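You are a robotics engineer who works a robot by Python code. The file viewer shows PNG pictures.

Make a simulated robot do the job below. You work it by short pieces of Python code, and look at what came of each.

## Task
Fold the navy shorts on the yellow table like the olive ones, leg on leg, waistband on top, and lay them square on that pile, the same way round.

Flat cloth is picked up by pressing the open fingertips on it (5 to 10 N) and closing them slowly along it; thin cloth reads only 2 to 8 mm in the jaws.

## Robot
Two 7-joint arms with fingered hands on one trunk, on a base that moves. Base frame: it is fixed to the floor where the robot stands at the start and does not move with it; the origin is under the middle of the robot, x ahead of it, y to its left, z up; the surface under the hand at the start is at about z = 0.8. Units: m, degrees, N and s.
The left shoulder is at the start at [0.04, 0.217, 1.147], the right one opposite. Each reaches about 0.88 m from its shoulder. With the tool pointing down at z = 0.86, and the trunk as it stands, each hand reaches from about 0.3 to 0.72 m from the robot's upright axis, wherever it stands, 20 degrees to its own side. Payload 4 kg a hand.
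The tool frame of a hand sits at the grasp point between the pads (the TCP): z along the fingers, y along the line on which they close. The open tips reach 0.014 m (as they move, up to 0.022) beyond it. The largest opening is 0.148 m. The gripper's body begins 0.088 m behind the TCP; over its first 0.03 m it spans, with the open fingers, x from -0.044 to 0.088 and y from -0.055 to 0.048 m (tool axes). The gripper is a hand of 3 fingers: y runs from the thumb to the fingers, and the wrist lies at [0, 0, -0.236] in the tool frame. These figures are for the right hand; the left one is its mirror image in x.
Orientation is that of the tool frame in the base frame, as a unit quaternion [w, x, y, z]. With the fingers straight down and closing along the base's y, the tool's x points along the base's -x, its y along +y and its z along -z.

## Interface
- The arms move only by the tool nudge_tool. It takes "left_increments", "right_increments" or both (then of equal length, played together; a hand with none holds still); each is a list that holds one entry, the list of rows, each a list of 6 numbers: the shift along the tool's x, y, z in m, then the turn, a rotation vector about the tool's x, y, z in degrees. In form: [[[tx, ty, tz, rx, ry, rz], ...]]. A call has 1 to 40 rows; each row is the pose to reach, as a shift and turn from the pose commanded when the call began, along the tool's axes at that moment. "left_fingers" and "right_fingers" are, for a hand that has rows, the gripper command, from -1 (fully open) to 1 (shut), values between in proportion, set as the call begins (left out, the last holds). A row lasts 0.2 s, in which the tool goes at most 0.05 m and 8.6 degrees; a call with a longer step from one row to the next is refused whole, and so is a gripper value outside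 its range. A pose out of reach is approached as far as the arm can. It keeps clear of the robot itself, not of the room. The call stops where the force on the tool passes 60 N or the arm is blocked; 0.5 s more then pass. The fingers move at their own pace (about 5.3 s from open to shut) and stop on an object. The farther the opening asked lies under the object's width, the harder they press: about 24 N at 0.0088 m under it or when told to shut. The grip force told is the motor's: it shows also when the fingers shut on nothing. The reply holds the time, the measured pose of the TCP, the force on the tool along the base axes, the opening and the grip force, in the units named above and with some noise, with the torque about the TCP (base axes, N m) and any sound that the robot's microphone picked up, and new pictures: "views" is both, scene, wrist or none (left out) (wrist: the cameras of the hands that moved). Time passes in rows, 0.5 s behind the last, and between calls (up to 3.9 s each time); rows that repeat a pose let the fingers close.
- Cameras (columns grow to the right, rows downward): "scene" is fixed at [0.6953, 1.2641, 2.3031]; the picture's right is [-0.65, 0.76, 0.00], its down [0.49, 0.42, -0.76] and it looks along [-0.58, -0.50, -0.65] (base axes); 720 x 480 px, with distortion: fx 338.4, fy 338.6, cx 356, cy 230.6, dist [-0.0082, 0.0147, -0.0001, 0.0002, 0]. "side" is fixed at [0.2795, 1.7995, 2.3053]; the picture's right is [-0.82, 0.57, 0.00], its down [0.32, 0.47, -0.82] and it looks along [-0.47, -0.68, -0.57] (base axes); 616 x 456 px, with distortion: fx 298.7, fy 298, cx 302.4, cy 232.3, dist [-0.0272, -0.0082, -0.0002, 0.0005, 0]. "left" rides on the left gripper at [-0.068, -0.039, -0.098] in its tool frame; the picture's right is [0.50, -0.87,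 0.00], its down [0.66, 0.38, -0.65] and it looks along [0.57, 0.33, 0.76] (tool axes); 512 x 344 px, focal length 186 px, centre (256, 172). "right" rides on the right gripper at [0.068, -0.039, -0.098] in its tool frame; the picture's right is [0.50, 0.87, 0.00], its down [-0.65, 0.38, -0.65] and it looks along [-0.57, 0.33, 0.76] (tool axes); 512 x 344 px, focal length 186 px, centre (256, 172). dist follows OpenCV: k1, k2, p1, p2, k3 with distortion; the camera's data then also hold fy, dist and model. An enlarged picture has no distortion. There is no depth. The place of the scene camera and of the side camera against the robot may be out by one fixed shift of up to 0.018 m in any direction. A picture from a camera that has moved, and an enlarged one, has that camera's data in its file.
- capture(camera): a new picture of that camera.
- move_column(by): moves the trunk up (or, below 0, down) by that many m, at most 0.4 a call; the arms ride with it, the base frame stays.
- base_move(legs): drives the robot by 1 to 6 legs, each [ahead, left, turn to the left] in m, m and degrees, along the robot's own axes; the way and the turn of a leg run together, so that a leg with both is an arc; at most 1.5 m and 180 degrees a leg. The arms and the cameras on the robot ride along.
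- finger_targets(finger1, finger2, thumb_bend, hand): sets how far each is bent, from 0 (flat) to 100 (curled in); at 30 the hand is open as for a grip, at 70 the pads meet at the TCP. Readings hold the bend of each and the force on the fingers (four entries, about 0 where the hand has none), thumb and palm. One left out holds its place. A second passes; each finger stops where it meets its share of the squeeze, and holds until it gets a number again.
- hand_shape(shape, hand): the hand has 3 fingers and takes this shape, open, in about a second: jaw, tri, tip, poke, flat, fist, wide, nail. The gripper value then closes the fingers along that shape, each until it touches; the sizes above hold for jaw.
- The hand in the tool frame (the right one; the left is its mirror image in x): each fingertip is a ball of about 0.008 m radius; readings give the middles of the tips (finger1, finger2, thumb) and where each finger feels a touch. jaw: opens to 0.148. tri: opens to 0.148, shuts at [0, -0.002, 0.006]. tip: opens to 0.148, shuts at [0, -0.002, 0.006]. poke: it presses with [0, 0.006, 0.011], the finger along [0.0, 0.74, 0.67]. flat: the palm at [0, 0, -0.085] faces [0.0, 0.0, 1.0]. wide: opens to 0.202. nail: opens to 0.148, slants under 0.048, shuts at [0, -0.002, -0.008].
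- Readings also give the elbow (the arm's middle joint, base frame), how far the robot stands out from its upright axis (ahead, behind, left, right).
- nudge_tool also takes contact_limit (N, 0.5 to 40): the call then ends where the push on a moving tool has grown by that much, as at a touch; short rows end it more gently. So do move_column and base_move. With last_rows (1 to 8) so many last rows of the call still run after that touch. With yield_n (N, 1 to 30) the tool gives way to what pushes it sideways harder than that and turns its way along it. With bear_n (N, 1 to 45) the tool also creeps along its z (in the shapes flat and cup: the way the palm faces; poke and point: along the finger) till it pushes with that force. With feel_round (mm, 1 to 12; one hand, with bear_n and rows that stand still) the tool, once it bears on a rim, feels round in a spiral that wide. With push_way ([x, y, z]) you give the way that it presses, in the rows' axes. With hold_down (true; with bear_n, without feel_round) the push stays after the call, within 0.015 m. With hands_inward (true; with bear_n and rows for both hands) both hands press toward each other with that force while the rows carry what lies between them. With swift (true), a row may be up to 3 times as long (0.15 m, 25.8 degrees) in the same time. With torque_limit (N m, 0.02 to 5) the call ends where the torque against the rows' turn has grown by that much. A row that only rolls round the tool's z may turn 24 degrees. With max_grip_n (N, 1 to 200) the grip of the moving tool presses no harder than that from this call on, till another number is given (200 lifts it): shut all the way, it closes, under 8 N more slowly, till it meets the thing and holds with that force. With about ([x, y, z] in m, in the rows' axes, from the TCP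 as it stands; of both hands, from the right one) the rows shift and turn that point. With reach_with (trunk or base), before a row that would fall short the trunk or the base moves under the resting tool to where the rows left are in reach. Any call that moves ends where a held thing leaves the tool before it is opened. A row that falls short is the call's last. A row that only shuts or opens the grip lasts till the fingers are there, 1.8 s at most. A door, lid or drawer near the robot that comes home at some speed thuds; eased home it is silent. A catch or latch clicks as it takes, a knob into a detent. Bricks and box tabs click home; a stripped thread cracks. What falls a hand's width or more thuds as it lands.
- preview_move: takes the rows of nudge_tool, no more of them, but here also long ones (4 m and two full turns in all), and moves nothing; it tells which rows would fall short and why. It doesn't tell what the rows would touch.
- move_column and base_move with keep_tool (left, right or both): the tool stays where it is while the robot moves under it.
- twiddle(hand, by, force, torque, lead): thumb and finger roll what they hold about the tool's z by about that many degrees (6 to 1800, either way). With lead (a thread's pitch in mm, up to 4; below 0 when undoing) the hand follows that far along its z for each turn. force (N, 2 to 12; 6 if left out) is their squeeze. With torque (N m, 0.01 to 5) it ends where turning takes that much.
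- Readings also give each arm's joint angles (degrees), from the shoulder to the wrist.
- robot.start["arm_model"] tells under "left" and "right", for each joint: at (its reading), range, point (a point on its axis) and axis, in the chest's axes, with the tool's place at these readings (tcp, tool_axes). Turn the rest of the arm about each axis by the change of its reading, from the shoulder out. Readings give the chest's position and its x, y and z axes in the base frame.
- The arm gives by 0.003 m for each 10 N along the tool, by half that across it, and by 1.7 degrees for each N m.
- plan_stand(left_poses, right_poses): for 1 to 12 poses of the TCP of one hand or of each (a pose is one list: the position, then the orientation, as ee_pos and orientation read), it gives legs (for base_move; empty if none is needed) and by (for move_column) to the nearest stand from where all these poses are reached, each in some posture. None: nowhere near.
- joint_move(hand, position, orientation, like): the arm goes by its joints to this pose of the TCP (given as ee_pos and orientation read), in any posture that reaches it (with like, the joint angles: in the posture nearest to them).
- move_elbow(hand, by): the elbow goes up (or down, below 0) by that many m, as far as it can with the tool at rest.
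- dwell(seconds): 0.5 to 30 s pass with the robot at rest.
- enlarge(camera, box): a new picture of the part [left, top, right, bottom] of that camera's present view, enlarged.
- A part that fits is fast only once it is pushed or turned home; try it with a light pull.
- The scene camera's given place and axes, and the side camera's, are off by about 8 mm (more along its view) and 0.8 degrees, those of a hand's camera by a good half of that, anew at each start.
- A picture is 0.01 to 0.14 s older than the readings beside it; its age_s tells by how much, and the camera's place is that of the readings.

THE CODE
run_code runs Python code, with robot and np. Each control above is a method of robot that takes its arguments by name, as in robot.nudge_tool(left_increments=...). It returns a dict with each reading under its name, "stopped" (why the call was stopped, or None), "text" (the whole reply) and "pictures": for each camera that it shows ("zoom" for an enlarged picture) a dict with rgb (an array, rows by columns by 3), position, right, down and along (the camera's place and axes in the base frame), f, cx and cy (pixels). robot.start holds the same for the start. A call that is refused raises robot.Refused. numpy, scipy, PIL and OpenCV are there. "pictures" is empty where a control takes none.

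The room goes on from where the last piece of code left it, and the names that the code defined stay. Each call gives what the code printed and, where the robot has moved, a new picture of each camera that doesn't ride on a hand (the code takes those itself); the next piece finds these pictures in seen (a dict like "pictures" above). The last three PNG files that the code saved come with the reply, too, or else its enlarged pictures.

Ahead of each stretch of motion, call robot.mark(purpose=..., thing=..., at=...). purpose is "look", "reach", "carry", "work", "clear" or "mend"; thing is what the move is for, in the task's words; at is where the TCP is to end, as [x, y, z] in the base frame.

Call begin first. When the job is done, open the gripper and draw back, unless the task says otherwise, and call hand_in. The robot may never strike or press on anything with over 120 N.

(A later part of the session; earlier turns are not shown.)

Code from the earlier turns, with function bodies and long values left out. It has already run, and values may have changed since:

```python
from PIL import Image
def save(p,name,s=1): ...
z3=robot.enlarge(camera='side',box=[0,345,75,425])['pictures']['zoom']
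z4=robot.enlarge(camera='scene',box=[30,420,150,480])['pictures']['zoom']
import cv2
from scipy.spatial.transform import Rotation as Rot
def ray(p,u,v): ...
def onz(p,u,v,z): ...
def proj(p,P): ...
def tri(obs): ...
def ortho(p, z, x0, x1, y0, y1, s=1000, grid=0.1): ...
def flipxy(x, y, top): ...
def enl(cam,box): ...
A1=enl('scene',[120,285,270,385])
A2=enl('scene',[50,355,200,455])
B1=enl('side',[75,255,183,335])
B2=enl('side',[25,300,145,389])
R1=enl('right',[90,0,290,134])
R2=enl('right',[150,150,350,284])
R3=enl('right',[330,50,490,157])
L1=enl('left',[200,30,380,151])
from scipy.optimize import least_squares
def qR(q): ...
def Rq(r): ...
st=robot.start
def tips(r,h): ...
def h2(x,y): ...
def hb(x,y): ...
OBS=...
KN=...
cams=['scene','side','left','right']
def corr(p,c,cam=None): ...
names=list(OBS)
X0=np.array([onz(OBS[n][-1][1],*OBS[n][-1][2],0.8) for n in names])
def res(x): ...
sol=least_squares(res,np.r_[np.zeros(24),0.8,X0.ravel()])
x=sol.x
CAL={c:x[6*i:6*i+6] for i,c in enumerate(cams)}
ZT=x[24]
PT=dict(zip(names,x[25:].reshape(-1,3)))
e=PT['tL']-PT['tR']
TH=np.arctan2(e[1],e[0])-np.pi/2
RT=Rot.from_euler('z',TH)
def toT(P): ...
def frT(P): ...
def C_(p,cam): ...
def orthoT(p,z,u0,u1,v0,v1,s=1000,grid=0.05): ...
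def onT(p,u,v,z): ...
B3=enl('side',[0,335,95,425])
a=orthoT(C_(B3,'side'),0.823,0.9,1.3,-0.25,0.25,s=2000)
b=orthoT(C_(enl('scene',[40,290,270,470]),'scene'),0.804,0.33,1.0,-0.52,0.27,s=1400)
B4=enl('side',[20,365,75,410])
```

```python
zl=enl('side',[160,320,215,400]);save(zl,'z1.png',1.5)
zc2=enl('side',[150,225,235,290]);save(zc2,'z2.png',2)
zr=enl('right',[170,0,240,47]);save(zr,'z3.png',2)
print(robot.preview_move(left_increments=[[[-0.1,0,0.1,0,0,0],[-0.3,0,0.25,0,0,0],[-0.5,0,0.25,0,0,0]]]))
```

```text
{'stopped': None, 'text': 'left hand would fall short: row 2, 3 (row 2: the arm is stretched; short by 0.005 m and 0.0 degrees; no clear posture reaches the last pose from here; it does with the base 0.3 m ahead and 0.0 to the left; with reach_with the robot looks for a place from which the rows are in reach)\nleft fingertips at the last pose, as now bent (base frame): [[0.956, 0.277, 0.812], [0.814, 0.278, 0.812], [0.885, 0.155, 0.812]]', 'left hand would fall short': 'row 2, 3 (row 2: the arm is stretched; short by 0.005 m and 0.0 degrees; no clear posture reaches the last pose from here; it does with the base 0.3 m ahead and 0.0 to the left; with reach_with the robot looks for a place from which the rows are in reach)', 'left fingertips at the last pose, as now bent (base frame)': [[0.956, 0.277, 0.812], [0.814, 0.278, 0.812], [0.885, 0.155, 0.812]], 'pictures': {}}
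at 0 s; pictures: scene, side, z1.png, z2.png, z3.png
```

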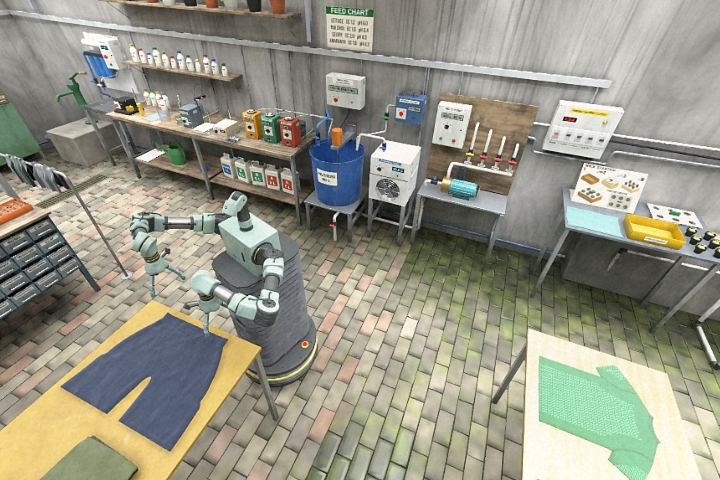

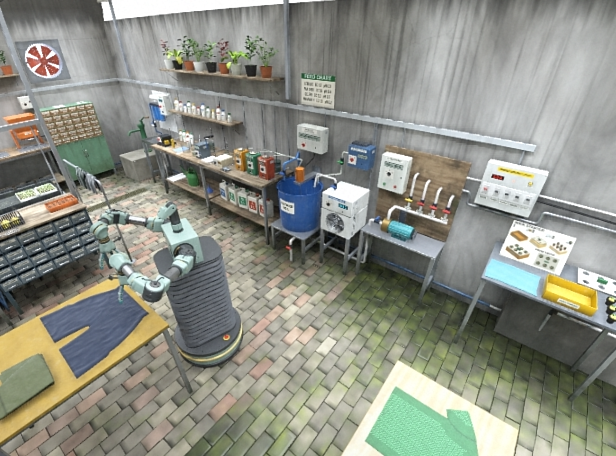

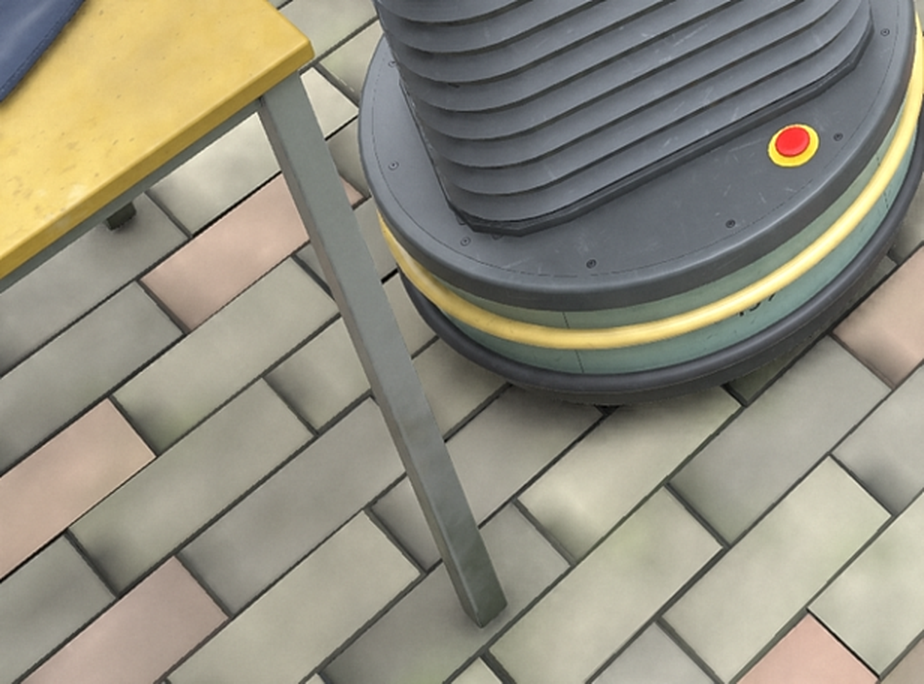

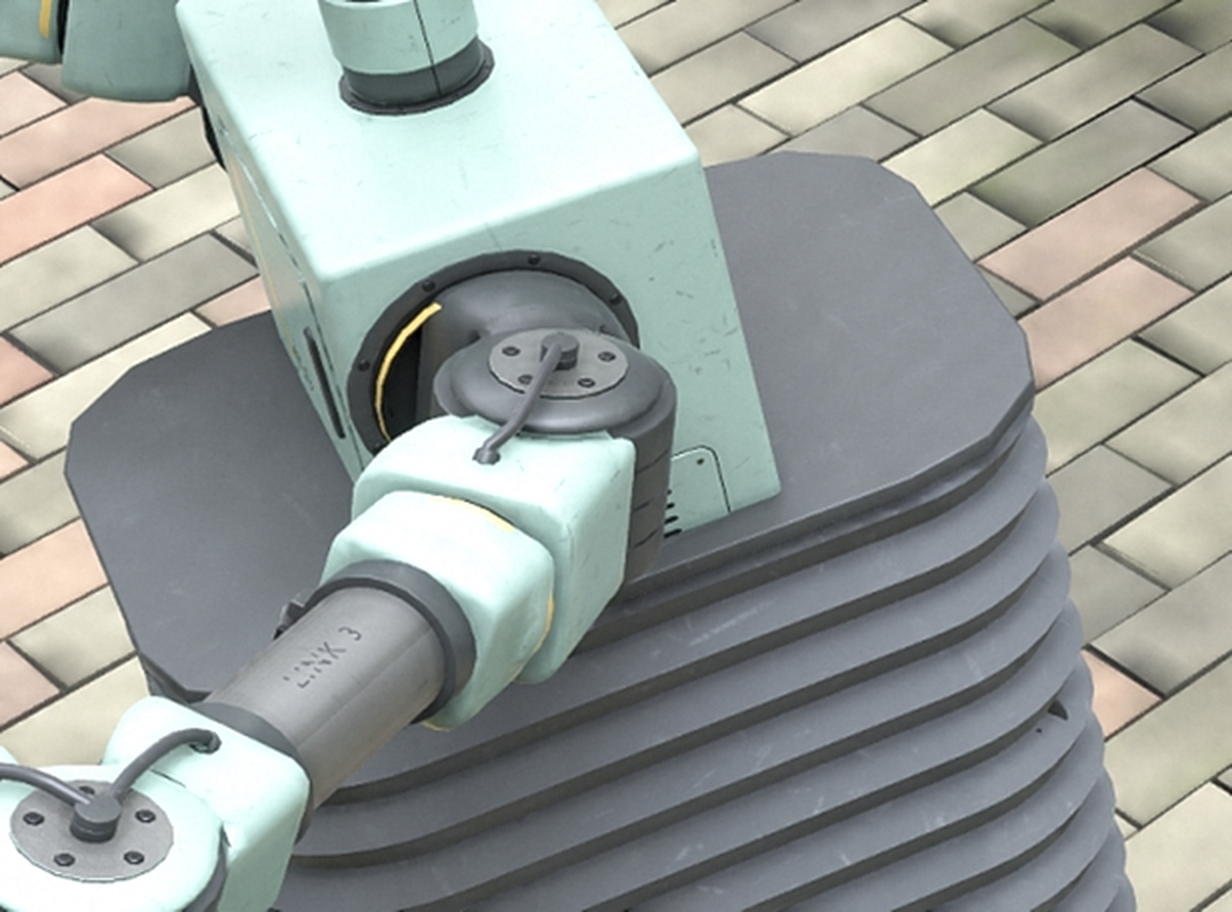

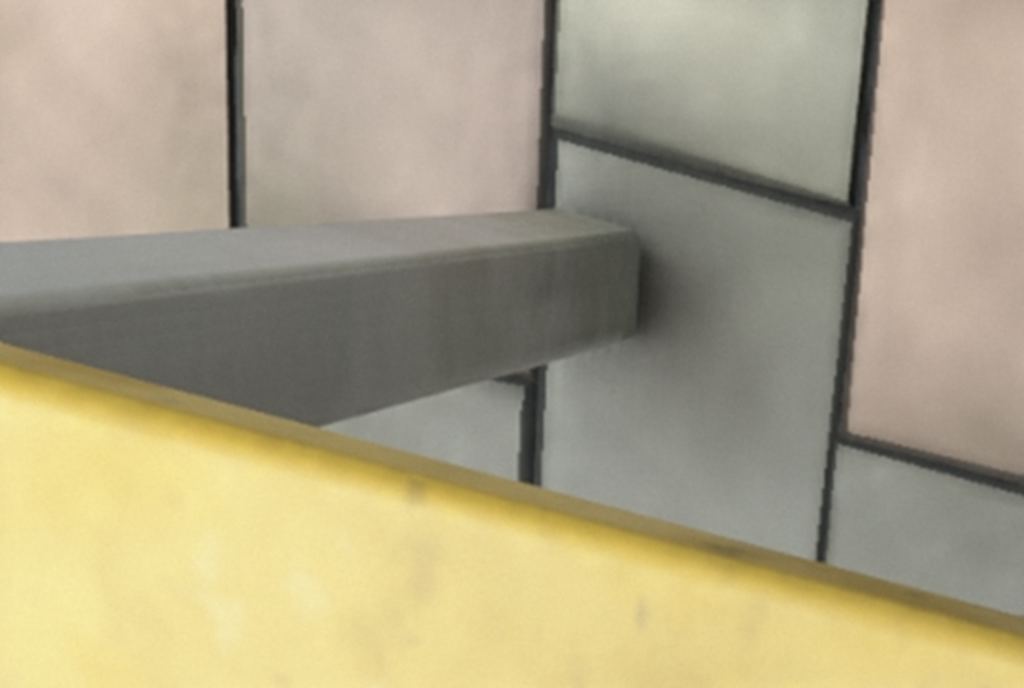

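```python
print('legL',[onT(C_(zl,'side'),x/1.5,y/1.5,0).round(3) for x,y in ((481,627),(507,608),(465,605))])
print('legR',[onT(C_(zr,'right'),x/2,y/2,0).round(3) for x,y in ((637,232),(637,335),(548,209))])
pts=((150,690),(68,475),(72,425),(130,368),(780,152),(875,160),(915,190),(1022,325),(1032,375),(990,435),(210,692))
for z in (0.96,0.975,0.99): print(z,[onz(C_(zc2,'side'),x/2,y/2,z).round(3)[:2].tolist() for x,y in pts])
AM=robot.start['arm_model']
def fk(h,q):
    m=AM[h];R_=Rot.identity();t=np.zeros(3);P=[];A=[]
    for i in range(7):
        p=np.array(m['point'][i]);a=np.array(m['axis'][i]);a=a/np.linalg.norm(a)
        P.append(R_.apply(p)+t);A.append(R_.apply(a))
        r=Rot.from_rotvec(a*np.radians(q[i]-m['at'][i]))
        t=t+R_.apply(p-r.apply(p));R_=R_*r
    return R_.apply(m['tcp'])+t,R_*Rot.from_matrix(np.array(m['tool_axes']).T),np.array(P),np.array(A)
for h in('left','right'):
    q=np.array(AM[h]['at']);q2=q.copy();q2[3]=10
    P=fk(h,q2)[2];print(h,np.linalg.norm(P[5]-P[1]))
    for e in (2,20,30,40,60):
        q2[3]=e;P=fk(h,q2)[2];print(e,np.linalg.norm(P[5]-P[1]).round(3),end='; ')
```

```text
legL [array([0.394, 0.228, 0.   ]), array([0.369, 0.231, 0.   ]), array([0.391, 0.199, 0.   ])]
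legR [array([ 0.369, -0.435,  0.   ]), array([ 0.397, -0.433,  0.   ]), array([ 0.37 , -0.465,  0.   ])]
0.96 [[0.217, 0.029], [0.214, -0.164], [0.203, -0.206], [0.167, -0.24], [-0.184, -0.246], [-0.226, -0.209], [-0.234, -0.168], [-0.237, -0.015], [-0.225, 0.029], [-0.188, 0.065], [0.194, 0.046]]
0.975 [[0.218, 0.048], [0.215, -0.142], [0.204, -0.184], [0.169, -0.218], [-0.179, -0.224], [-0.221, -0.186], [-0.229, -0.146], [-0.231, 0.005], [-0.219, 0.049], [-0.183, 0.085], [0.195, 0.066]]
0.99 [[0.218, 0.068], [0.215, -0.121], [0.205, -0.162], [0.17, -0.195], [-0.174, -0.201], [-0.215, -0.164], [-0.223, -0.124], [-0.226, 0.025], [-0.214, 0.069], [-0.178, 0.104], [0.195, 0.085]]
left 0.6457971421244468
2 0.644; 20 0.644; 30 0.637; 40 0.625; 60 0.588; right 0.6457681928063405
2 0.644; 20 0.644; 30 0.637; 40 0.625; 60 0.589;
at 0 s; pictures: none, as the robot has not moved
```

```python
from scipy.spatial.transform import Slerp
LAST=dict(robot.start)
def upd(r):
    for k,v in r.items():
        if k!='pictures': LAST[k]=v
    return r
def cur(h): return toT(np.array(LAST[h+'_ee_pos'])),RT.inv()*qR(LAST[h+'_orientation'])
def stand():
    x,y,a=LAST['robot x, y, heading'];p=toT([x,y,0]);return np.array([p[0],p[1],a-np.degrees(TH)])
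DOWN=Rot.from_quat([0,1,0,0])
def ori(yaw=0,tilt=0,az=0):
    # tool y along +v turned by yaw; fingers tilted by 'tilt' toward azimuth az (table frame)
    a=np.radians(az);ax=np.array([np.sin(a),-np.cos(a),0])
    return Rot.from_rotvec(ax*np.radians(tilt))*Rot.from_euler('z',yaw,degrees=True)*DOWN
def rows(h,poses):
    p0,r0=cur(h)
    return [[float(a) for a in np.r_[r0.inv().apply(np.array(p)-p0),np.degrees((r0.inv()*r).as_rotvec())]] for p,r in poses]
def rel(pose,S,dz=0,S0=None):
    # pose as seen from stand S, re-expressed at the present stand
    S0=stand() if S0 is None else S0
    r=Rot.from_euler('z',S0[2]-S[2],degrees=True)
    return r.apply(np.array(pose[0])-[S[0],S[1],dz])+[S0[0],S0[1],0],r*pose[1]
def prev(seq,dz=0,pr=True):
    kw={}
    for i,h in enumerate(('left','right')):
        if seq[0][1+i] is not None: kw[h+'_increments']=[rows(h,[rel(s[1+i],s[0],dz) for s in seq])]
    try: t=robot.preview_move(**kw)['text']
    except robot.Refused as e: t='refused '+str(e)
    t='\n'.join(l for l in t.split('\n') if 'fingertips' not in l)
    if pr: print(t)
    return t
print(ori(0,30,0).apply([0,0,1]),stand())
Lg=((0.835,0.172,0.815),ori(-4));Rg=((0.433,0.066,0.815),ori(14))
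up=lambda P,d:(np.array(P[0])+[0,0,d],P[1])
for S in [(0.075,0.24,-47),(0.075,0.2,-42),(0.08,0.14,-38),(0.09,0.32,-50)]:
  for dz in (0,-0.05):
    print(S,dz);prev([(S,up(Lg,0.1),up(Rg,0.1)),(S,Lg,Rg)],dz)
```

```text
[ 0.5        0.        -0.8660254] [ 2.87322753e-04 -5.11834403e-03 -1.72430683e+01]
(0.075, 0.24, -47) 0
every row is in reach
(0.075, 0.24, -47) -0.05
every row is in reach
(0.075, 0.2, -42) 0
every row is in reach
(0.075, 0.2, -42) -0.05
every row is in reach
(0.08, 0.14, -38) 0
every row is in reach
(0.08, 0.14, -38) -0.05
every row is in reach
(0.09, 0.32, -50) 0
every row is in reach
(0.09, 0.32, -50) -0.05
every row is in reach
at 0 s; pictures: scene, side
```

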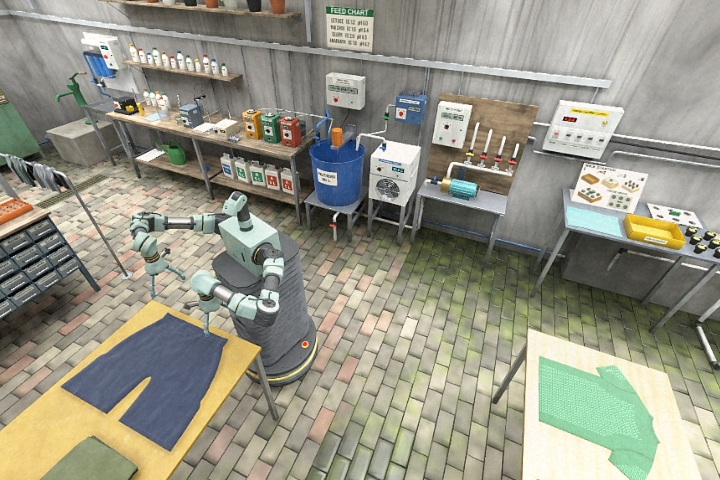

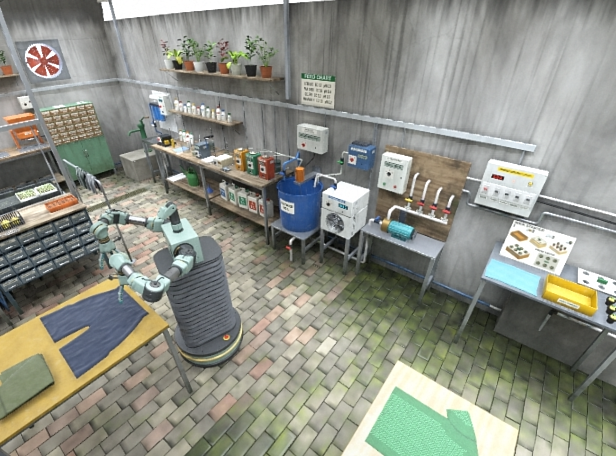

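```python
for S in [(0.085,0.08,-35),(0.09,0.05,-30),(0.095,0.0,-30),(0.095,0.0,-22),(0.095,-0.06,-25),(0.09,0.08,-45)]:
    print('start',S);prev([(S,up(Lg,0.1),up(Rg,0.1)),(S,Lg,Rg)])
Le=lambda t,az=0:((0.835,-0.395,0.825),ori(4,t,az));Re=lambda t=0,az=60:((0.44,-0.29,0.825),ori(-10,t,az))
for S in [(0.1,-0.15,-40),(0.1,-0.22,-40),(0.1,-0.28,-35),(0.1,-0.2,-30)]:
  for t in (0,12):
    print('end',S,t);prev([(S,up(Le(t),0.1),up(Re(),0.1)),(S,Le(t),Re())])
print('collision test');prev([((0,0,0),((0.5,0,0.9),ori()),((0.5,0.02,0.9),ori()))])
```

```text
start (0.085, 0.08, -35)
every row is in reach
start (0.09, 0.05, -30)
every row is in reach
start (0.095, 0.0, -30)
right hand would fall short: row 1, 2 (row 1: joint 2 at its end (1 is at the shoulder); short by 0.005 m and 0.0 degrees; another posture of the arm reaches the last pose; with reach_with the robot looks for a place from which the rows are in reach)
start (0.095, 0.0, -22)
every row is in reach
start (0.095, -0.06, -25)
right hand would fall short: row 1, 2 (row 1: joint 2 at its end (1 is at the shoulder); short by 0.038 m and 4.0 degrees; no clear posture reaches the last pose from here; it does with the base -0.071 m ahead and 0.071 to the left; it does with the tool turned by [12.0, 9.0, 0.0] degrees about the base axes; with reach_with the robot looks for a place from which the rows are in reach)
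start (0.09, 0.08, -45)
right hand would fall short: row 1, 2 (row 1: joint 2 at its end (1 is at the shoulder); short by 0.013 m and 3.0 degrees; no clear posture reaches the last pose from here; it does with the base -0.071 m ahead and 0.071 to the left; it does with the tool turned by [8.0, 13.0, 0.0] degrees about the base axes; with reach_with the robot looks for a place from which the rows are in reach)
end (0.1, -0.15, -40) 0
left hand would fall short: row 1, 2 (row 1: the arm is stretched; short by 0.041 m and 5.0 degrees; no clear posture reaches the last pose from here; it does with the base 0.1 m ahead and 0.0 to the left; it does with the tool turned by [0.0, -30.0, 0.0] degrees about the base axes; with reach_with the robot looks for a place from which the rows are in reach)
end (0.1, -0.15, -40) 12
left hand would fall short: row 2 (row 2: the arm is stretched; short by 0.022 m and 0.0 degrees; the last pose is in reach with the trunk moved by -0.05 m; with reach_with the robot looks for a place from which the rows are in reach)
end (0.1, -0.22, -40) 0
left hand would fall short: row 2 (row 2: the arm is stretched; short by 0.033 m and 0.0 degrees; the last pose is in reach with the trunk moved by -0.05 m; with reach_with the robot looks for a place from which the rows are in reach)
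end (0.1, -0.22, -40) 12
every row is in reach
end (0.1, -0.28, -35) 0
every row is in reach
end (0.1, -0.28, -35) 12
every row is in reach
end (0.1, -0.2, -30) 0
left hand would fall short: row 1, 2 (row 1: the arm is stretched; short by 0.054 m and 5.0 degrees; no clear posture reaches the last pose from here; it does with the base 0.1 m ahead and 0.0 to the left and the trunk moved by -0.15; it does with the tool turned by [-6.0, -29.0, 0.0] degrees about the base axes; with reach_with the robot looks for a place from which the rows are in reach)
end (0.1, -0.2, -30) 12
left hand would fall short: row 1, 2 (row 1: the arm is stretched; short by 0.009 m and 1.0 degrees; no clear posture reaches the last pose from here; it does with the base 0.1 m ahead and 0.0 to the left; it does with the tool turned by [17.0, -25.0, 0.0] degrees about the base axes; with reach_with the robot looks for a place from which the rows are in reach)
collision test
left hand would fall short: row 1 (row 1: the arm would meet the other arm; short by 0.101 m and 0.0 degrees; another posture of the arm reaches the last pose; with reach_with the robot looks for a place from which the rows are in reach)
right hand would fall short: row 1 (row 1: the arm would meet the other arm; short by 0.058 m and 0.0 degrees; another posture of the arm reaches the last pose; with reach_with the robot looks for a place from which the rows are in reach)
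at 0 s; pictures: scene, side
```

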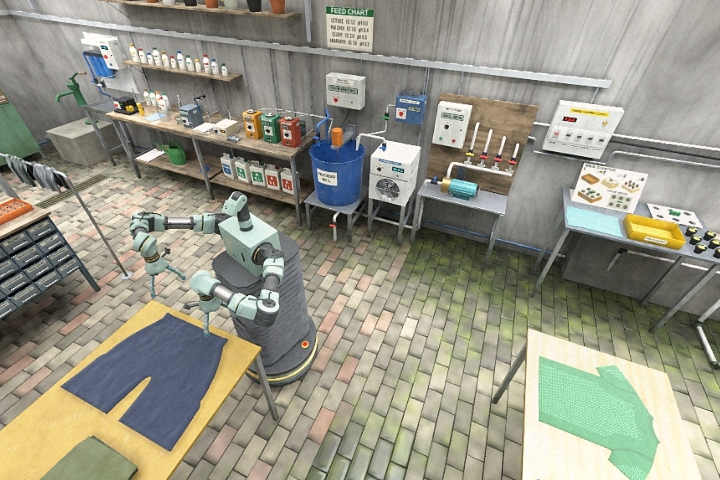

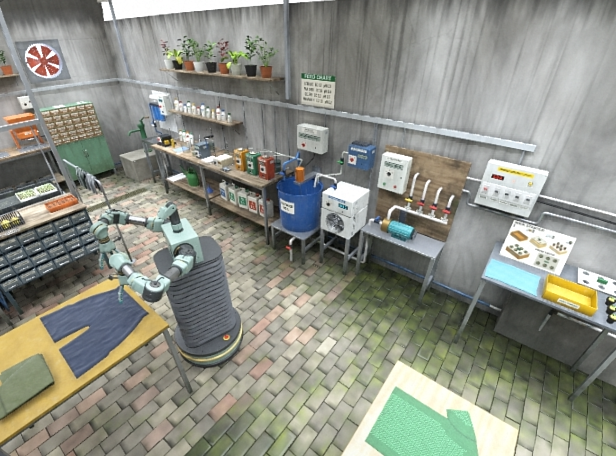

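```python
VC=-0.129
def bump(f,p=0.93):
    # rounded tent: 0 at both ends, p in the middle
    s=2*f-1;e=0.16
    return p*(np.sqrt(1+e*e)-np.sqrt(s*s+e*e))/(np.sqrt(1+e*e)-e)
def sm(x): x=np.clip(x,0,1);return x*x*(3-2*x)
def fold1(f,L0=(0.835,0.172,0.815),R0=(0.433,0.066,0.815),L1=(0.835,-0.395,0.828),R1=(0.44,-0.29,0.828),tl=32,tle=10,tr=28,fm=0.58):
    pl=np.array(L0)*(1-f)+np.array(L1)*f;pr=np.array(R0)*(1-f)+np.array(R1)*f
    b=bump(f);b=b+0.12*np.sin(np.pi*sm((f-0.5)/0.5))*(f>0.5)
    pl[2]+=0.255*b;pr[2]+=0.150*b
    tL=tl*sm(f/fm) if f<fm else tl+(tle-tl)*sm((f-fm)/(1-fm))
    azL=-20*(1-sm((f-fm)/(1-fm)))
    tR=tr*sm(f/fm) if f<fm else tr+(8-tr)*sm((f-fm)/(1-fm))
    return (pl,ori(-4+8*f,tL,azL)),(pr,ori(14-24*f,tR,90))
S1=np.array((0.088,0.05,-33));S2=np.array((0.10,-0.235,-38))
for fm,tl in ((0.58,32),(0.55,30),(0.62,36)):
    seq=[(S1,up(Lg,0.1),up(Rg,0.1))]+[(S1,*fold1(f,fm=fm,tl=tl)) for f in np.linspace(0,fm,8)]
    seq+=[(S1+(S2-S1)*s,*fold1(fm,fm=fm,tl=tl)) for s in np.linspace(0.2,1,5)]
    seq+=[(S2,*fold1(f,fm=fm,tl=tl)) for f in np.linspace(fm,1,7)[1:]]
    print(fm,len(seq));prev(seq)
for f in np.linspace(0,1,11): print(round(f,1),fold1(f)[0][0].round(3),fold1(f)[1][0].round(3))
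```

```text
0.58 20
every row is in reach
0.55 20
every row is in reach
0.62 20
every row is in reach
0.0 [0.835 0.172 0.815] [0.433 0.066 0.815]
0.1 [0.835 0.115 0.871] [0.434 0.03  0.849]
0.2 [0.835 0.059 0.927] [ 0.434 -0.005  0.882]
0.3 [0.835 0.002 0.981] [ 0.435 -0.041  0.914]
0.4 [ 0.835 -0.055  1.031] [ 0.436 -0.076  0.944]
0.5 [ 0.835 -0.112  1.059] [ 0.436 -0.112  0.961]
0.6 [ 0.835 -0.168  1.043] [ 0.437 -0.148  0.952]
0.7 [ 0.835 -0.225  1.013] [ 0.438 -0.183  0.935]
0.8 [ 0.835 -0.282  0.962] [ 0.439 -0.219  0.906]
0.9 [ 0.835 -0.338  0.891] [ 0.439 -0.254  0.865]
1.0 [ 0.835 -0.395  0.828] [ 0.44  -0.29   0.828]
at 0 s; pictures: scene, side
```

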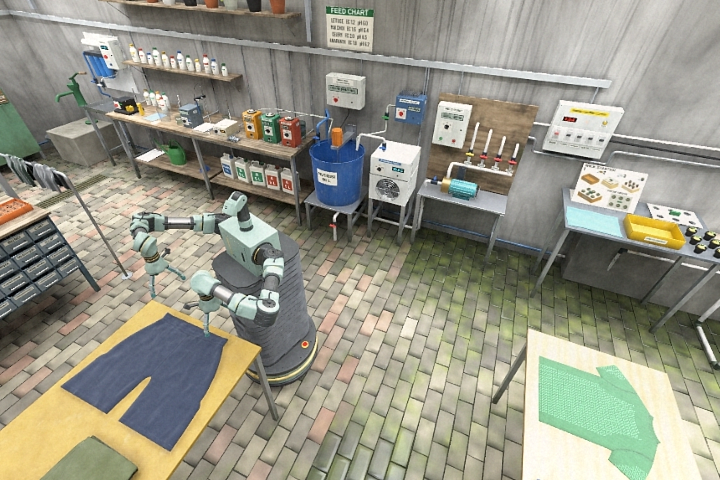

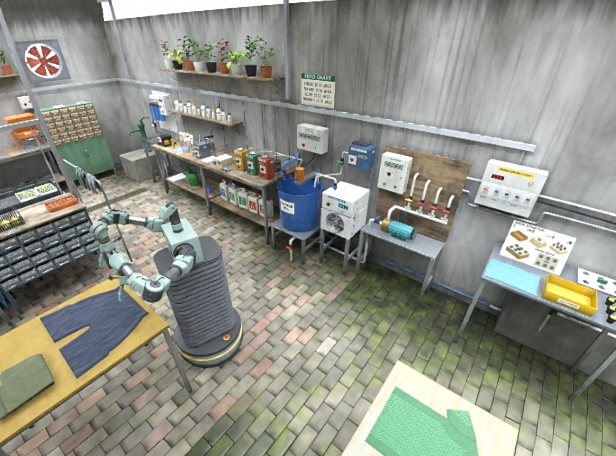

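```python
def leg(Sa,Sb):
    d=np.radians(Sb[2]-Sa[2]);D=np.array(Sb[:2])-np.array(Sa[:2])
    a=np.radians(Sa[2])+d/2;k=1 if abs(d)<1e-4 else (d/2)/np.sin(d/2)
    return [float(k*(D[0]*np.cos(a)+D[1]*np.sin(a))),float(k*(-D[0]*np.sin(a)+D[1]*np.cos(a))),float(Sb[2]-Sa[2])]
def mark(p,t,at): robot.mark(purpose=p,thing=t,at=[float(a) for a in frT(np.array(at,float))])
def rep(r=None):
    if r is not None:
        upd(r)
        if r['stopped']: print('STOPPED',r['stopped'])
    print('t',LAST['t'],'stand',stand().round(3),'chest z',LAST['chest position'][2])
    for h in('left','right'):
        p,R_=cur(h);print(h,p.round(4),'z-axis',R_.apply([0,0,1]).round(2),'F',LAST[h+'_ft_force'],'open',LAST[h+'_opening'],'grip',LAST[h+'_gripper_force'],'q',LAST[h+'_joint angles'])
from scipy.interpolate import CubicSpline
def path(h,wps,n,ease=True):
    P=[cur(h)]+list(wps);pos=np.array([p for p,_ in P],float)
    d=np.r_[0,np.cumsum([max(np.linalg.norm(pos[i+1]-pos[i]),(P[i][1].inv()*P[i+1][1]).magnitude()*0.2,1e-4) for i in range(len(P)-1)])];d/=d[-1]
    s=np.arange(1,n+1)/n
    if ease: s=0.5*s+0.5*sm(s)
    from scipy.interpolate import PchipInterpolator
    cs=PchipInterpolator(d,pos);sl=Slerp(d,Rot.concatenate([r for _,r in P]))
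    return [(cs(x),sl(min(x,1))) for x in s]
def go(Lp=None,Rp=None,**kw):
    if Lp is not None: kw['left_increments']=[rows('left',Lp)]
    if Rp is not None: kw['right_increments']=[rows('right',Rp)]
    r=robot.nudge_tool(**kw);rep(r);return r
def G(o): return float(1-2*o/0.148)
mark('reach','navy shorts, left leg',(0.835,0.172,0.85))
r=robot.base_move(legs=[leg(stand(),S1)]);rep(r);print(r['text'][:400])
```

```text
t 1.8 stand [  0.085   0.057 -33.243] chest z 1.1461
left [0.5422 0.0472 1.0636] z-axis [ 0. -0. -1.] F [0.8, 0.0, -0.1] open 0.148 grip 0.1 q [106.5, 51.9, -79.3, 121.7, -116.4, 131.2, -64.5]
right [ 0.404  -0.2668  1.0969] z-axis [-0.01  0.   -1.  ] F [0.0, -0.3, 0.1] open 0.148 grip 0.0 q [110.3, 27.5, -82.6, 102.6, -113.8, 127.5, 123.2]
t: 1.8
left_ee_pos: [0.5035, 0.2067, 1.0636]
left_orientation: [0.001, 0.138, 0.99, -0.002]
left_ft_force: [0.8, 0.0, -0.1]
left_wrist_torque: [0.0, 0.14, -0.02]
left_opening: 0.148
left_gripper_force: 0.1
left_shape: jaw
left_bend: [30.0, 30.0, 30.0]
left_finger forces: [0.0, 0.0, 0.0, 0.1, 0.0, 0.1]
left_fingertips: [[-0.0711, 0.0405, 0.0066], [0.0711, 0.0411, 0.0059], [-0.0006, -0.0815, 0.006]]
at 2 s; pictures: scene, side
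```

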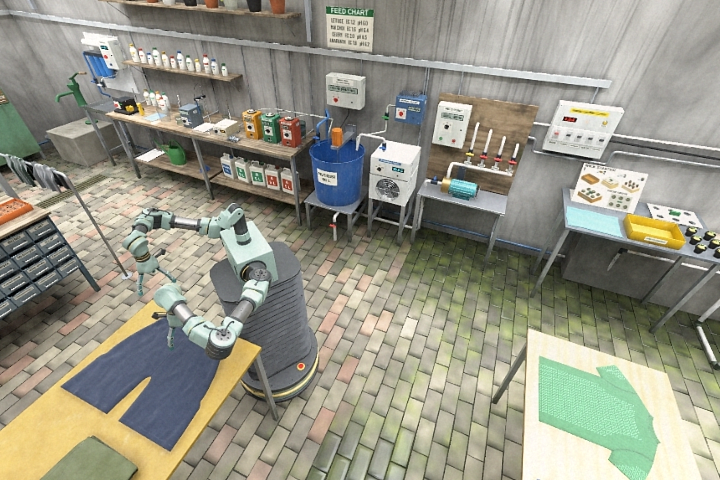

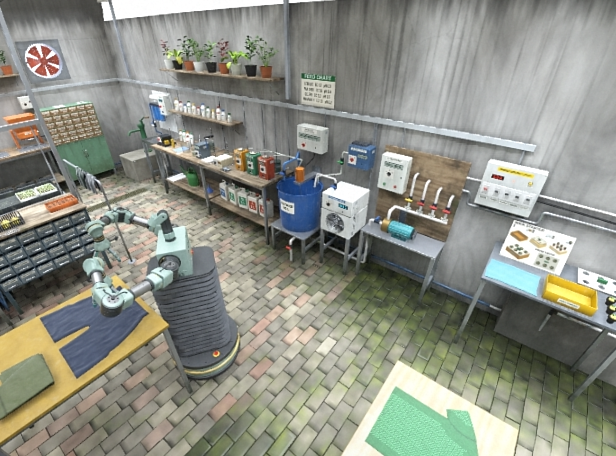

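```python
print(LAST['chest position'],LAST['chest axes'],toT(LAST['chest position']))
Lp=path('left',[((0.78,0.16,0.95),ori(-8)),((0.835,0.172,0.85),ori(-4))],17)
Rp=path('right',[((0.43,0.0,0.94),ori(5)),((0.433,0.066,0.85),ori(14))],17)
t=robot.preview_move(left_increments=[rows('left',Lp)],right_increments=[rows('right',Rp)])['text'];print(t)
if 'every row' in t:
    r=go(Lp,Rp,left_fingers=G(0.06),right_fingers=G(0.06))
def hands(name='h.png',marks=()):
    out=[];ims=[]
    for h in('left','right'):
        p=robot.capture(camera=h)['pictures'][h];out.append(p)
        im=cv2.resize(np.array(p['rgb']).astype(np.uint8),None,fx=2,fy=2,interpolation=cv2.INTER_CUBIC)
        for P in marks:
            uv=proj(p,frT(np.array(P,float)))*2+0.5
            if np.abs(uv).max()<3000: cv2.circle(im,tuple(int(a) for a in uv),4,(255,0,0),1)
        ims.append(im)
    Image.fromarray(np.vstack(ims)).save(name);return out
tp=[toT(t_) for h in('left','right') for t_ in tips(LAST,h)];print(np.round(tp,4))
HL,HR=hands(marks=[toT(PT[k]) for k in('wL','wbL','hLo','tL')]+[(a[0],a[1],0.803) for a in tp])
```

```text
[0.0729, 0.0815, 1.1461] [[0.962, -0.2729, -0.0052], [0.2729, 0.962, -0.0016], [0.0054, 0.0001, 1.0]] [0.09388028 0.05606382 1.1461    ]
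every row is in reach
left fingertips at the last pose, as now bent (base frame): [[0.804, 0.468, 0.847], [0.665, 0.436, 0.847], [0.763, 0.332, 0.846]]
right fingertips at the last pose, as now bent (base frame): [[0.31, 0.19, 0.846], [0.431, 0.264, 0.846], [0.435, 0.122, 0.846]]
t 6.7 stand [  0.085   0.057 -33.243] chest z 1.1461
left [0.8331 0.1716 0.8524] z-axis [ 0.  0. -1.] F [0.0, -0.2, -0.2] open 0.0598 grip 0.0 q [83.9, 53.7, -89.9, 58.7, -122.3, 101.1, -87.2]
right [0.4313 0.0656 0.8522] z-axis [ 0.01 -0.   -1.  ] F [0.6, -0.1, 0.4] open 0.0584 grip 0.1 q [85.2, -18.9, -96.8, 97.2, -128.1, 103.2, 127.6]
[[0.8665 0.1878 0.8464]
 [0.8019 0.1929 0.8466]
 [0.8312 0.1332 0.8457]
 [0.3947 0.0764 0.8457]
 [0.4585 0.0926 0.8465]
 [0.4401 0.0292 0.8459]]
at 7 s; pictures: scene, side, h.png
```

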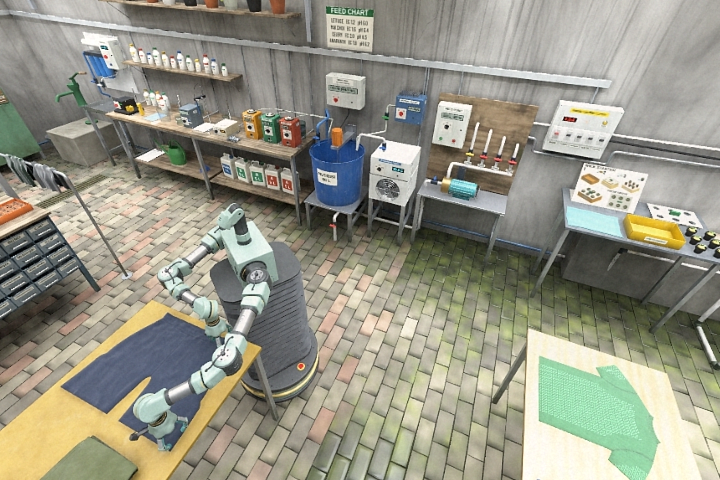

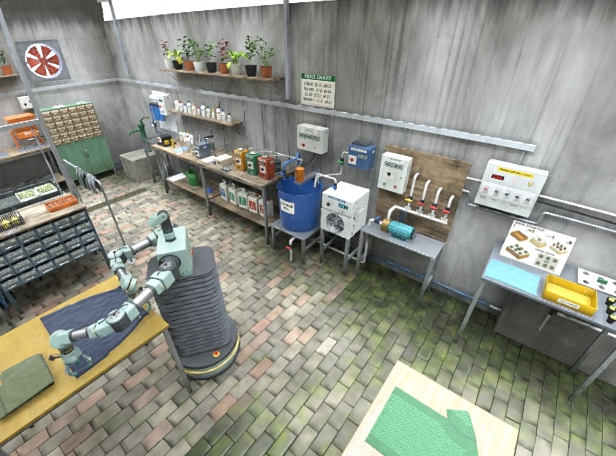

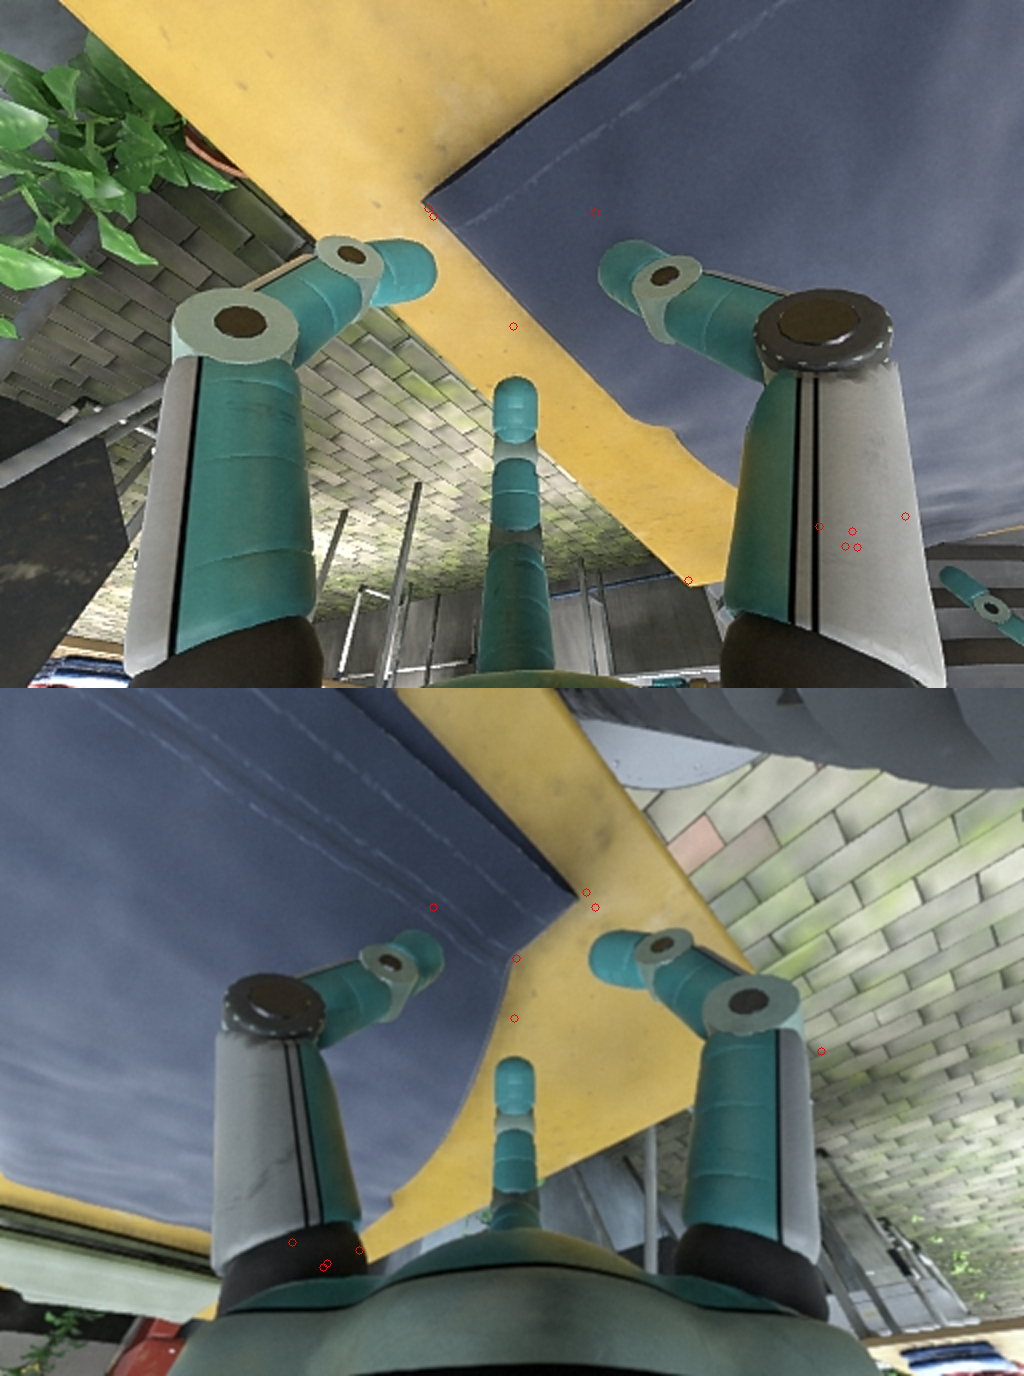

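```python
def stand():
    ax=np.array(LAST['chest axes']);a=np.arctan2(ax[0][1],ax[0][0])
    if abs(np.degrees(a)-LAST['robot x, y, heading'][2])>3: a=np.radians(LAST['robot x, y, heading'][2])
    p=toT(np.array(LAST['chest position'])-Rot.from_euler('z',a).apply([0.0049,0.0008,0]))
    return np.array([p[0],p[1],np.degrees(a-TH)])
mark('reach','navy shorts, left leg',(0.832,0.175,0.812))
r=go(path('left',[((0.832,0.175,0.818),ori(4))],4),path('right',[((0.434,0.066,0.818),ori(14))],4))
Z=[[[0,0,0,0,0,0]]*4]
r=robot.nudge_tool(left_increments=Z,right_increments=Z,bear_n=7);rep(r);print(r['text'])
HL,HR=hands()
```

```text
t 8.0 stand [  0.09    0.06  -33.192] chest z 1.1462
left [0.8314 0.1747 0.8181] z-axis [-0.  0. -1.] F [-0.6, -0.6, 0.3] open 0.0598 grip 0.1 q [79.2, 53.2, -87.9, 57.2, -121.5, 97.2, -78.3]
right [0.4343 0.0662 0.8176] z-axis [ 0. -0. -1.] F [0.3, 0.1, 0.5] open 0.0584 grip 0.1 q [81.6, -19.3, -100.2, 94.8, -130.0, 100.3, 127.0]
t 9.5 stand [  0.088   0.06  -33.192] chest z 1.1462
left [0.8316 0.1748 0.8168] z-axis [-0.   -0.01 -1.  ] F [-0.5, -1.4, 7.1] open 0.0595 grip 0.1 q [78.7, 53.2, -87.4, 56.5, -121.0, 96.5, -78.8]
right [0.4339 0.0663 0.8154] z-axis [ 0.   -0.01 -1.  ] F [0.3, -0.4, 6.6] open 0.0598 grip 0.1 q [81.4, -19.5, -100.6, 94.2, -130.0, 100.3, 126.8]
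t: 9.5
left_ee_pos: [0.7417, 0.4148, 0.8168]
left_orientation: [0.0, -0.186, 0.983, -0.004]
left_ft_force: [-0.5, -1.4, 7.1]
left_mean force: [-0.23, -0.86, 5.54]
left_wrist_torque: [-0.11, -0.04, -0.05]
left_opening: 0.0595
left_gripper_force: 0.1
left_shape: jaw
left_bend: [54.0, 54.0, 54.0]
left_finger forces: [0.0, 0.1, 0.1, 0.1, 0.0, 0.0]
left_fingertips: [[-0.0329, 0.0184, 0.006], [0.0327, 0.019, 0.0058], [-0.0008, -0.0384, 0.0066]]
left_joint angles: [78.7, 53.2, -87.4, 56.5, -121.0, 96.5, -78.8]
left_elbow: [0.4691, 0.477, 1.101]
right_ee_pos: [0.3944, 0.1926, 0.8154]
right_orientation: [0.002, -0.271, 0.962, -0.003]
right_ft_force: [0.3, -0.4, 6.6]
right_mean force: [0.54, -0.18, 4.97]
right_wrist_torque: [-0.14, 0.02, 0.0]
right_opening: 0.0598
right_gripper_force: 0.1
right_shape: jaw
right_bend: [54.0, 54.0, 54.0]
right_finger forces: [0.2, 0.0, 0.1, 0.0, 0.0, 0.0]
right_fingertips: [[0.033, 0.0191, 0.0063], [-0.0328, 0.0198, 0.0059], [0.0, -0.0375, 0.0064]]
right_joint angles: [81.4, -19.5, -100.6, 94.2, -130.0, 100.3, 126.8]
right_elbow: [0.404, -0.084, 1.091]
left joints allow a turn about the tool's z of: [90.0, -270.0]
right joints allow a turn about the tool's z of: [70.0, -300.0]
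trunk travel left (down, up): [-0.317, 0.188]
robot x, y, heading: [0.064, 0.0802, -15.9]
stands out: [0.67, 0.28, 0.58, 0.28]
chest position: [0.0709, 0.0826, 1.1462]
chest axes: [[0.962, -0.2731, -0.0031], [0.2731, 0.962, -0.002], [0.0035, 0.001, 1.0]]
at 9 s; pictures: scene, side, h.png
```

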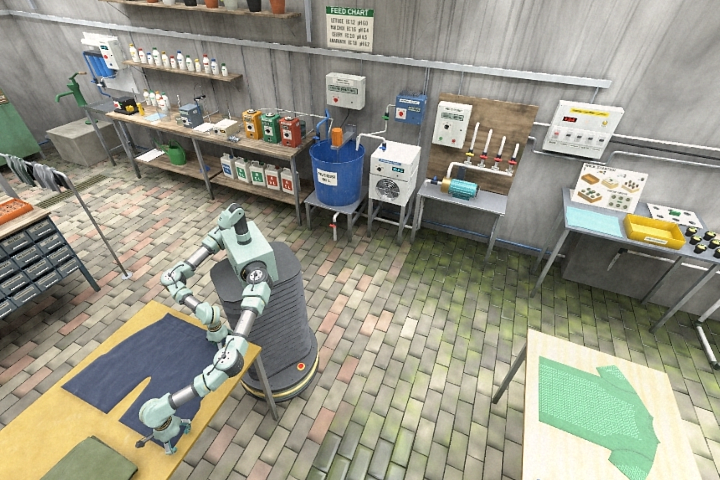

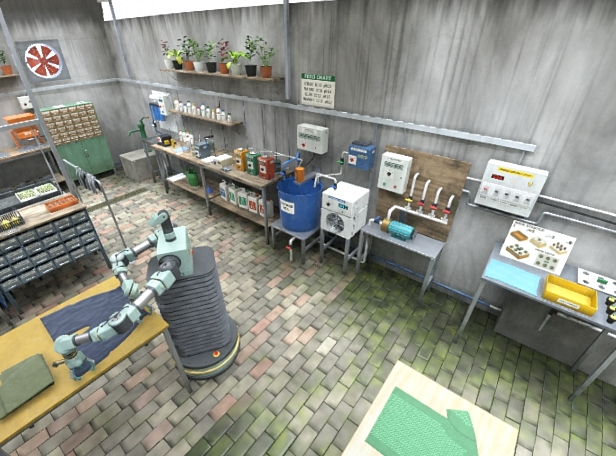

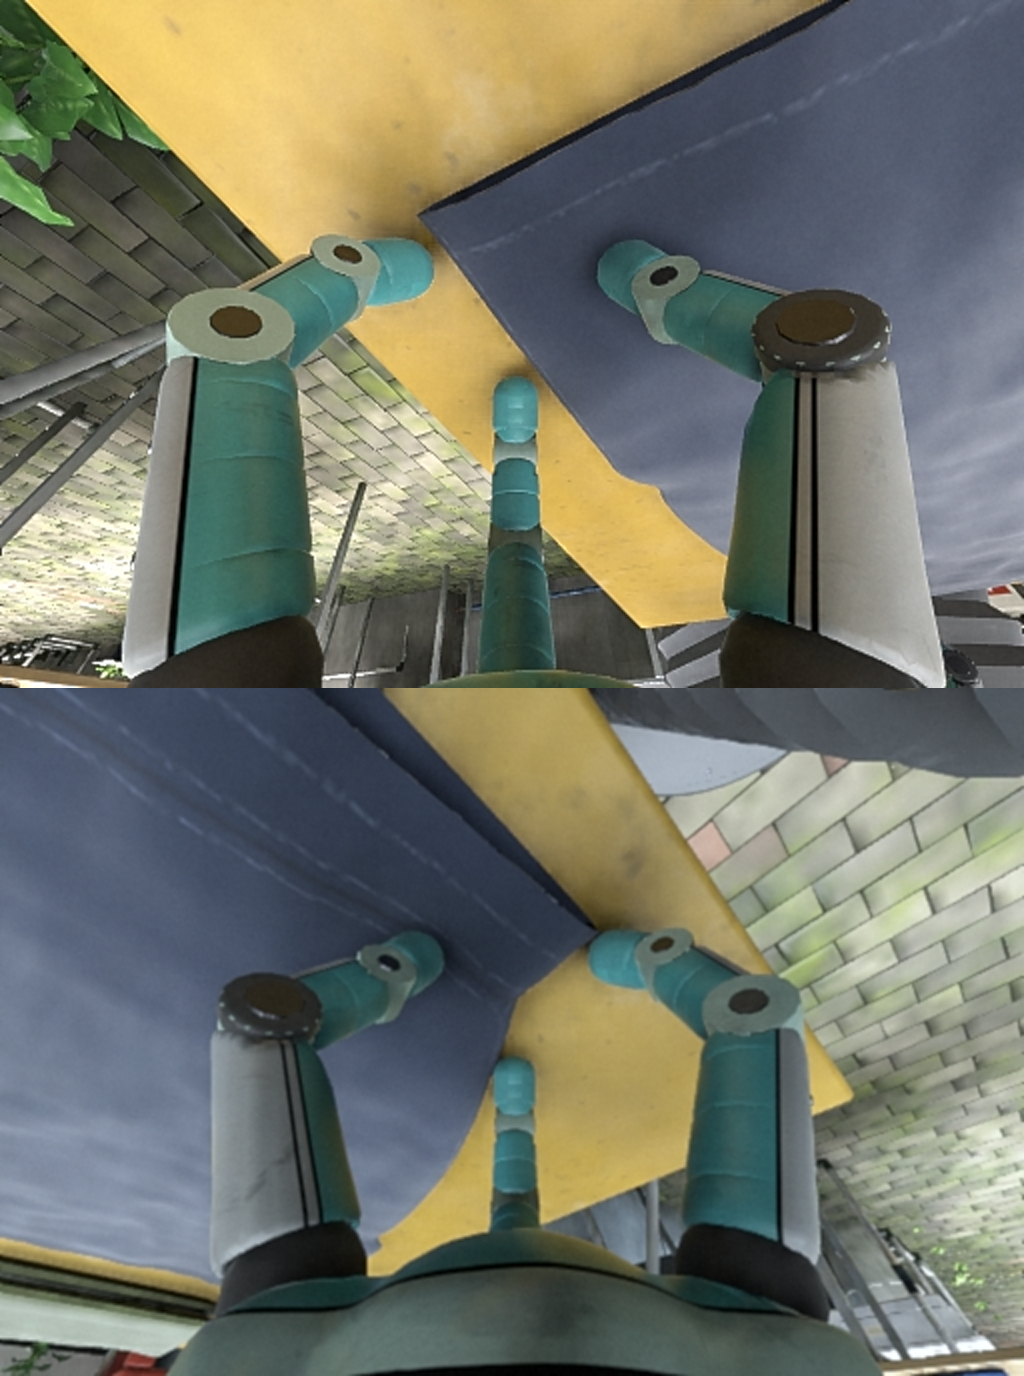

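```python
mark('work','navy shorts, left leg',(0.834,0.149,0.816))
rw=[[0,-0.026*min(1,(i+1)/10),0,0,0,0] for i in range(14)]
r=robot.nudge_tool(left_increments=[rw],right_increments=[rw],left_fingers=1,right_fingers=1,bear_n=7);rep(r)
for h in('left','right'):print(r[h+'_finger forces'],r[h+'_fingertips'],r[h+'_bend'])
HL,HR=hands()
```

```text
t 12.9 stand [  0.088   0.06  -33.199] chest z 1.1462
left [0.834  0.1491 0.8168] z-axis [-0. -0. -1.] F [-0.9, -0.9, 5.7] open 0.0095 grip 24.2 q [79.4, 49.8, -87.9, 54.5, -121.6, 97.1, -77.5]
right [0.4406 0.0414 0.815 ] z-axis [ 0.  0. -1.] F [0.9, 1.2, 5.7] open 0.0105 grip 24.3 q [81.8, -15.9, -100.4, 95.6, -129.6, 99.4, 125.0]
[0.1, 0.0, 0.1, 0.1, 0.0, 0.1] [[-0.0091, 0.003, 0.006], [0.0074, 0.0026, 0.0063], [-0.0004, -0.0144, 0.0047]] [69.0, 70.0, 65.0]
[0.0, 0.1, 0.1, 0.1, 0.1, 0.0] [[0.0044, -0.0004, 0.0064], [-0.005, -0.0001, 0.0061], [-0.0005, -0.0169, 0.0037]] [71.0, 71.0, 63.0]
at 13 s; pictures: scene, side, h.png
```

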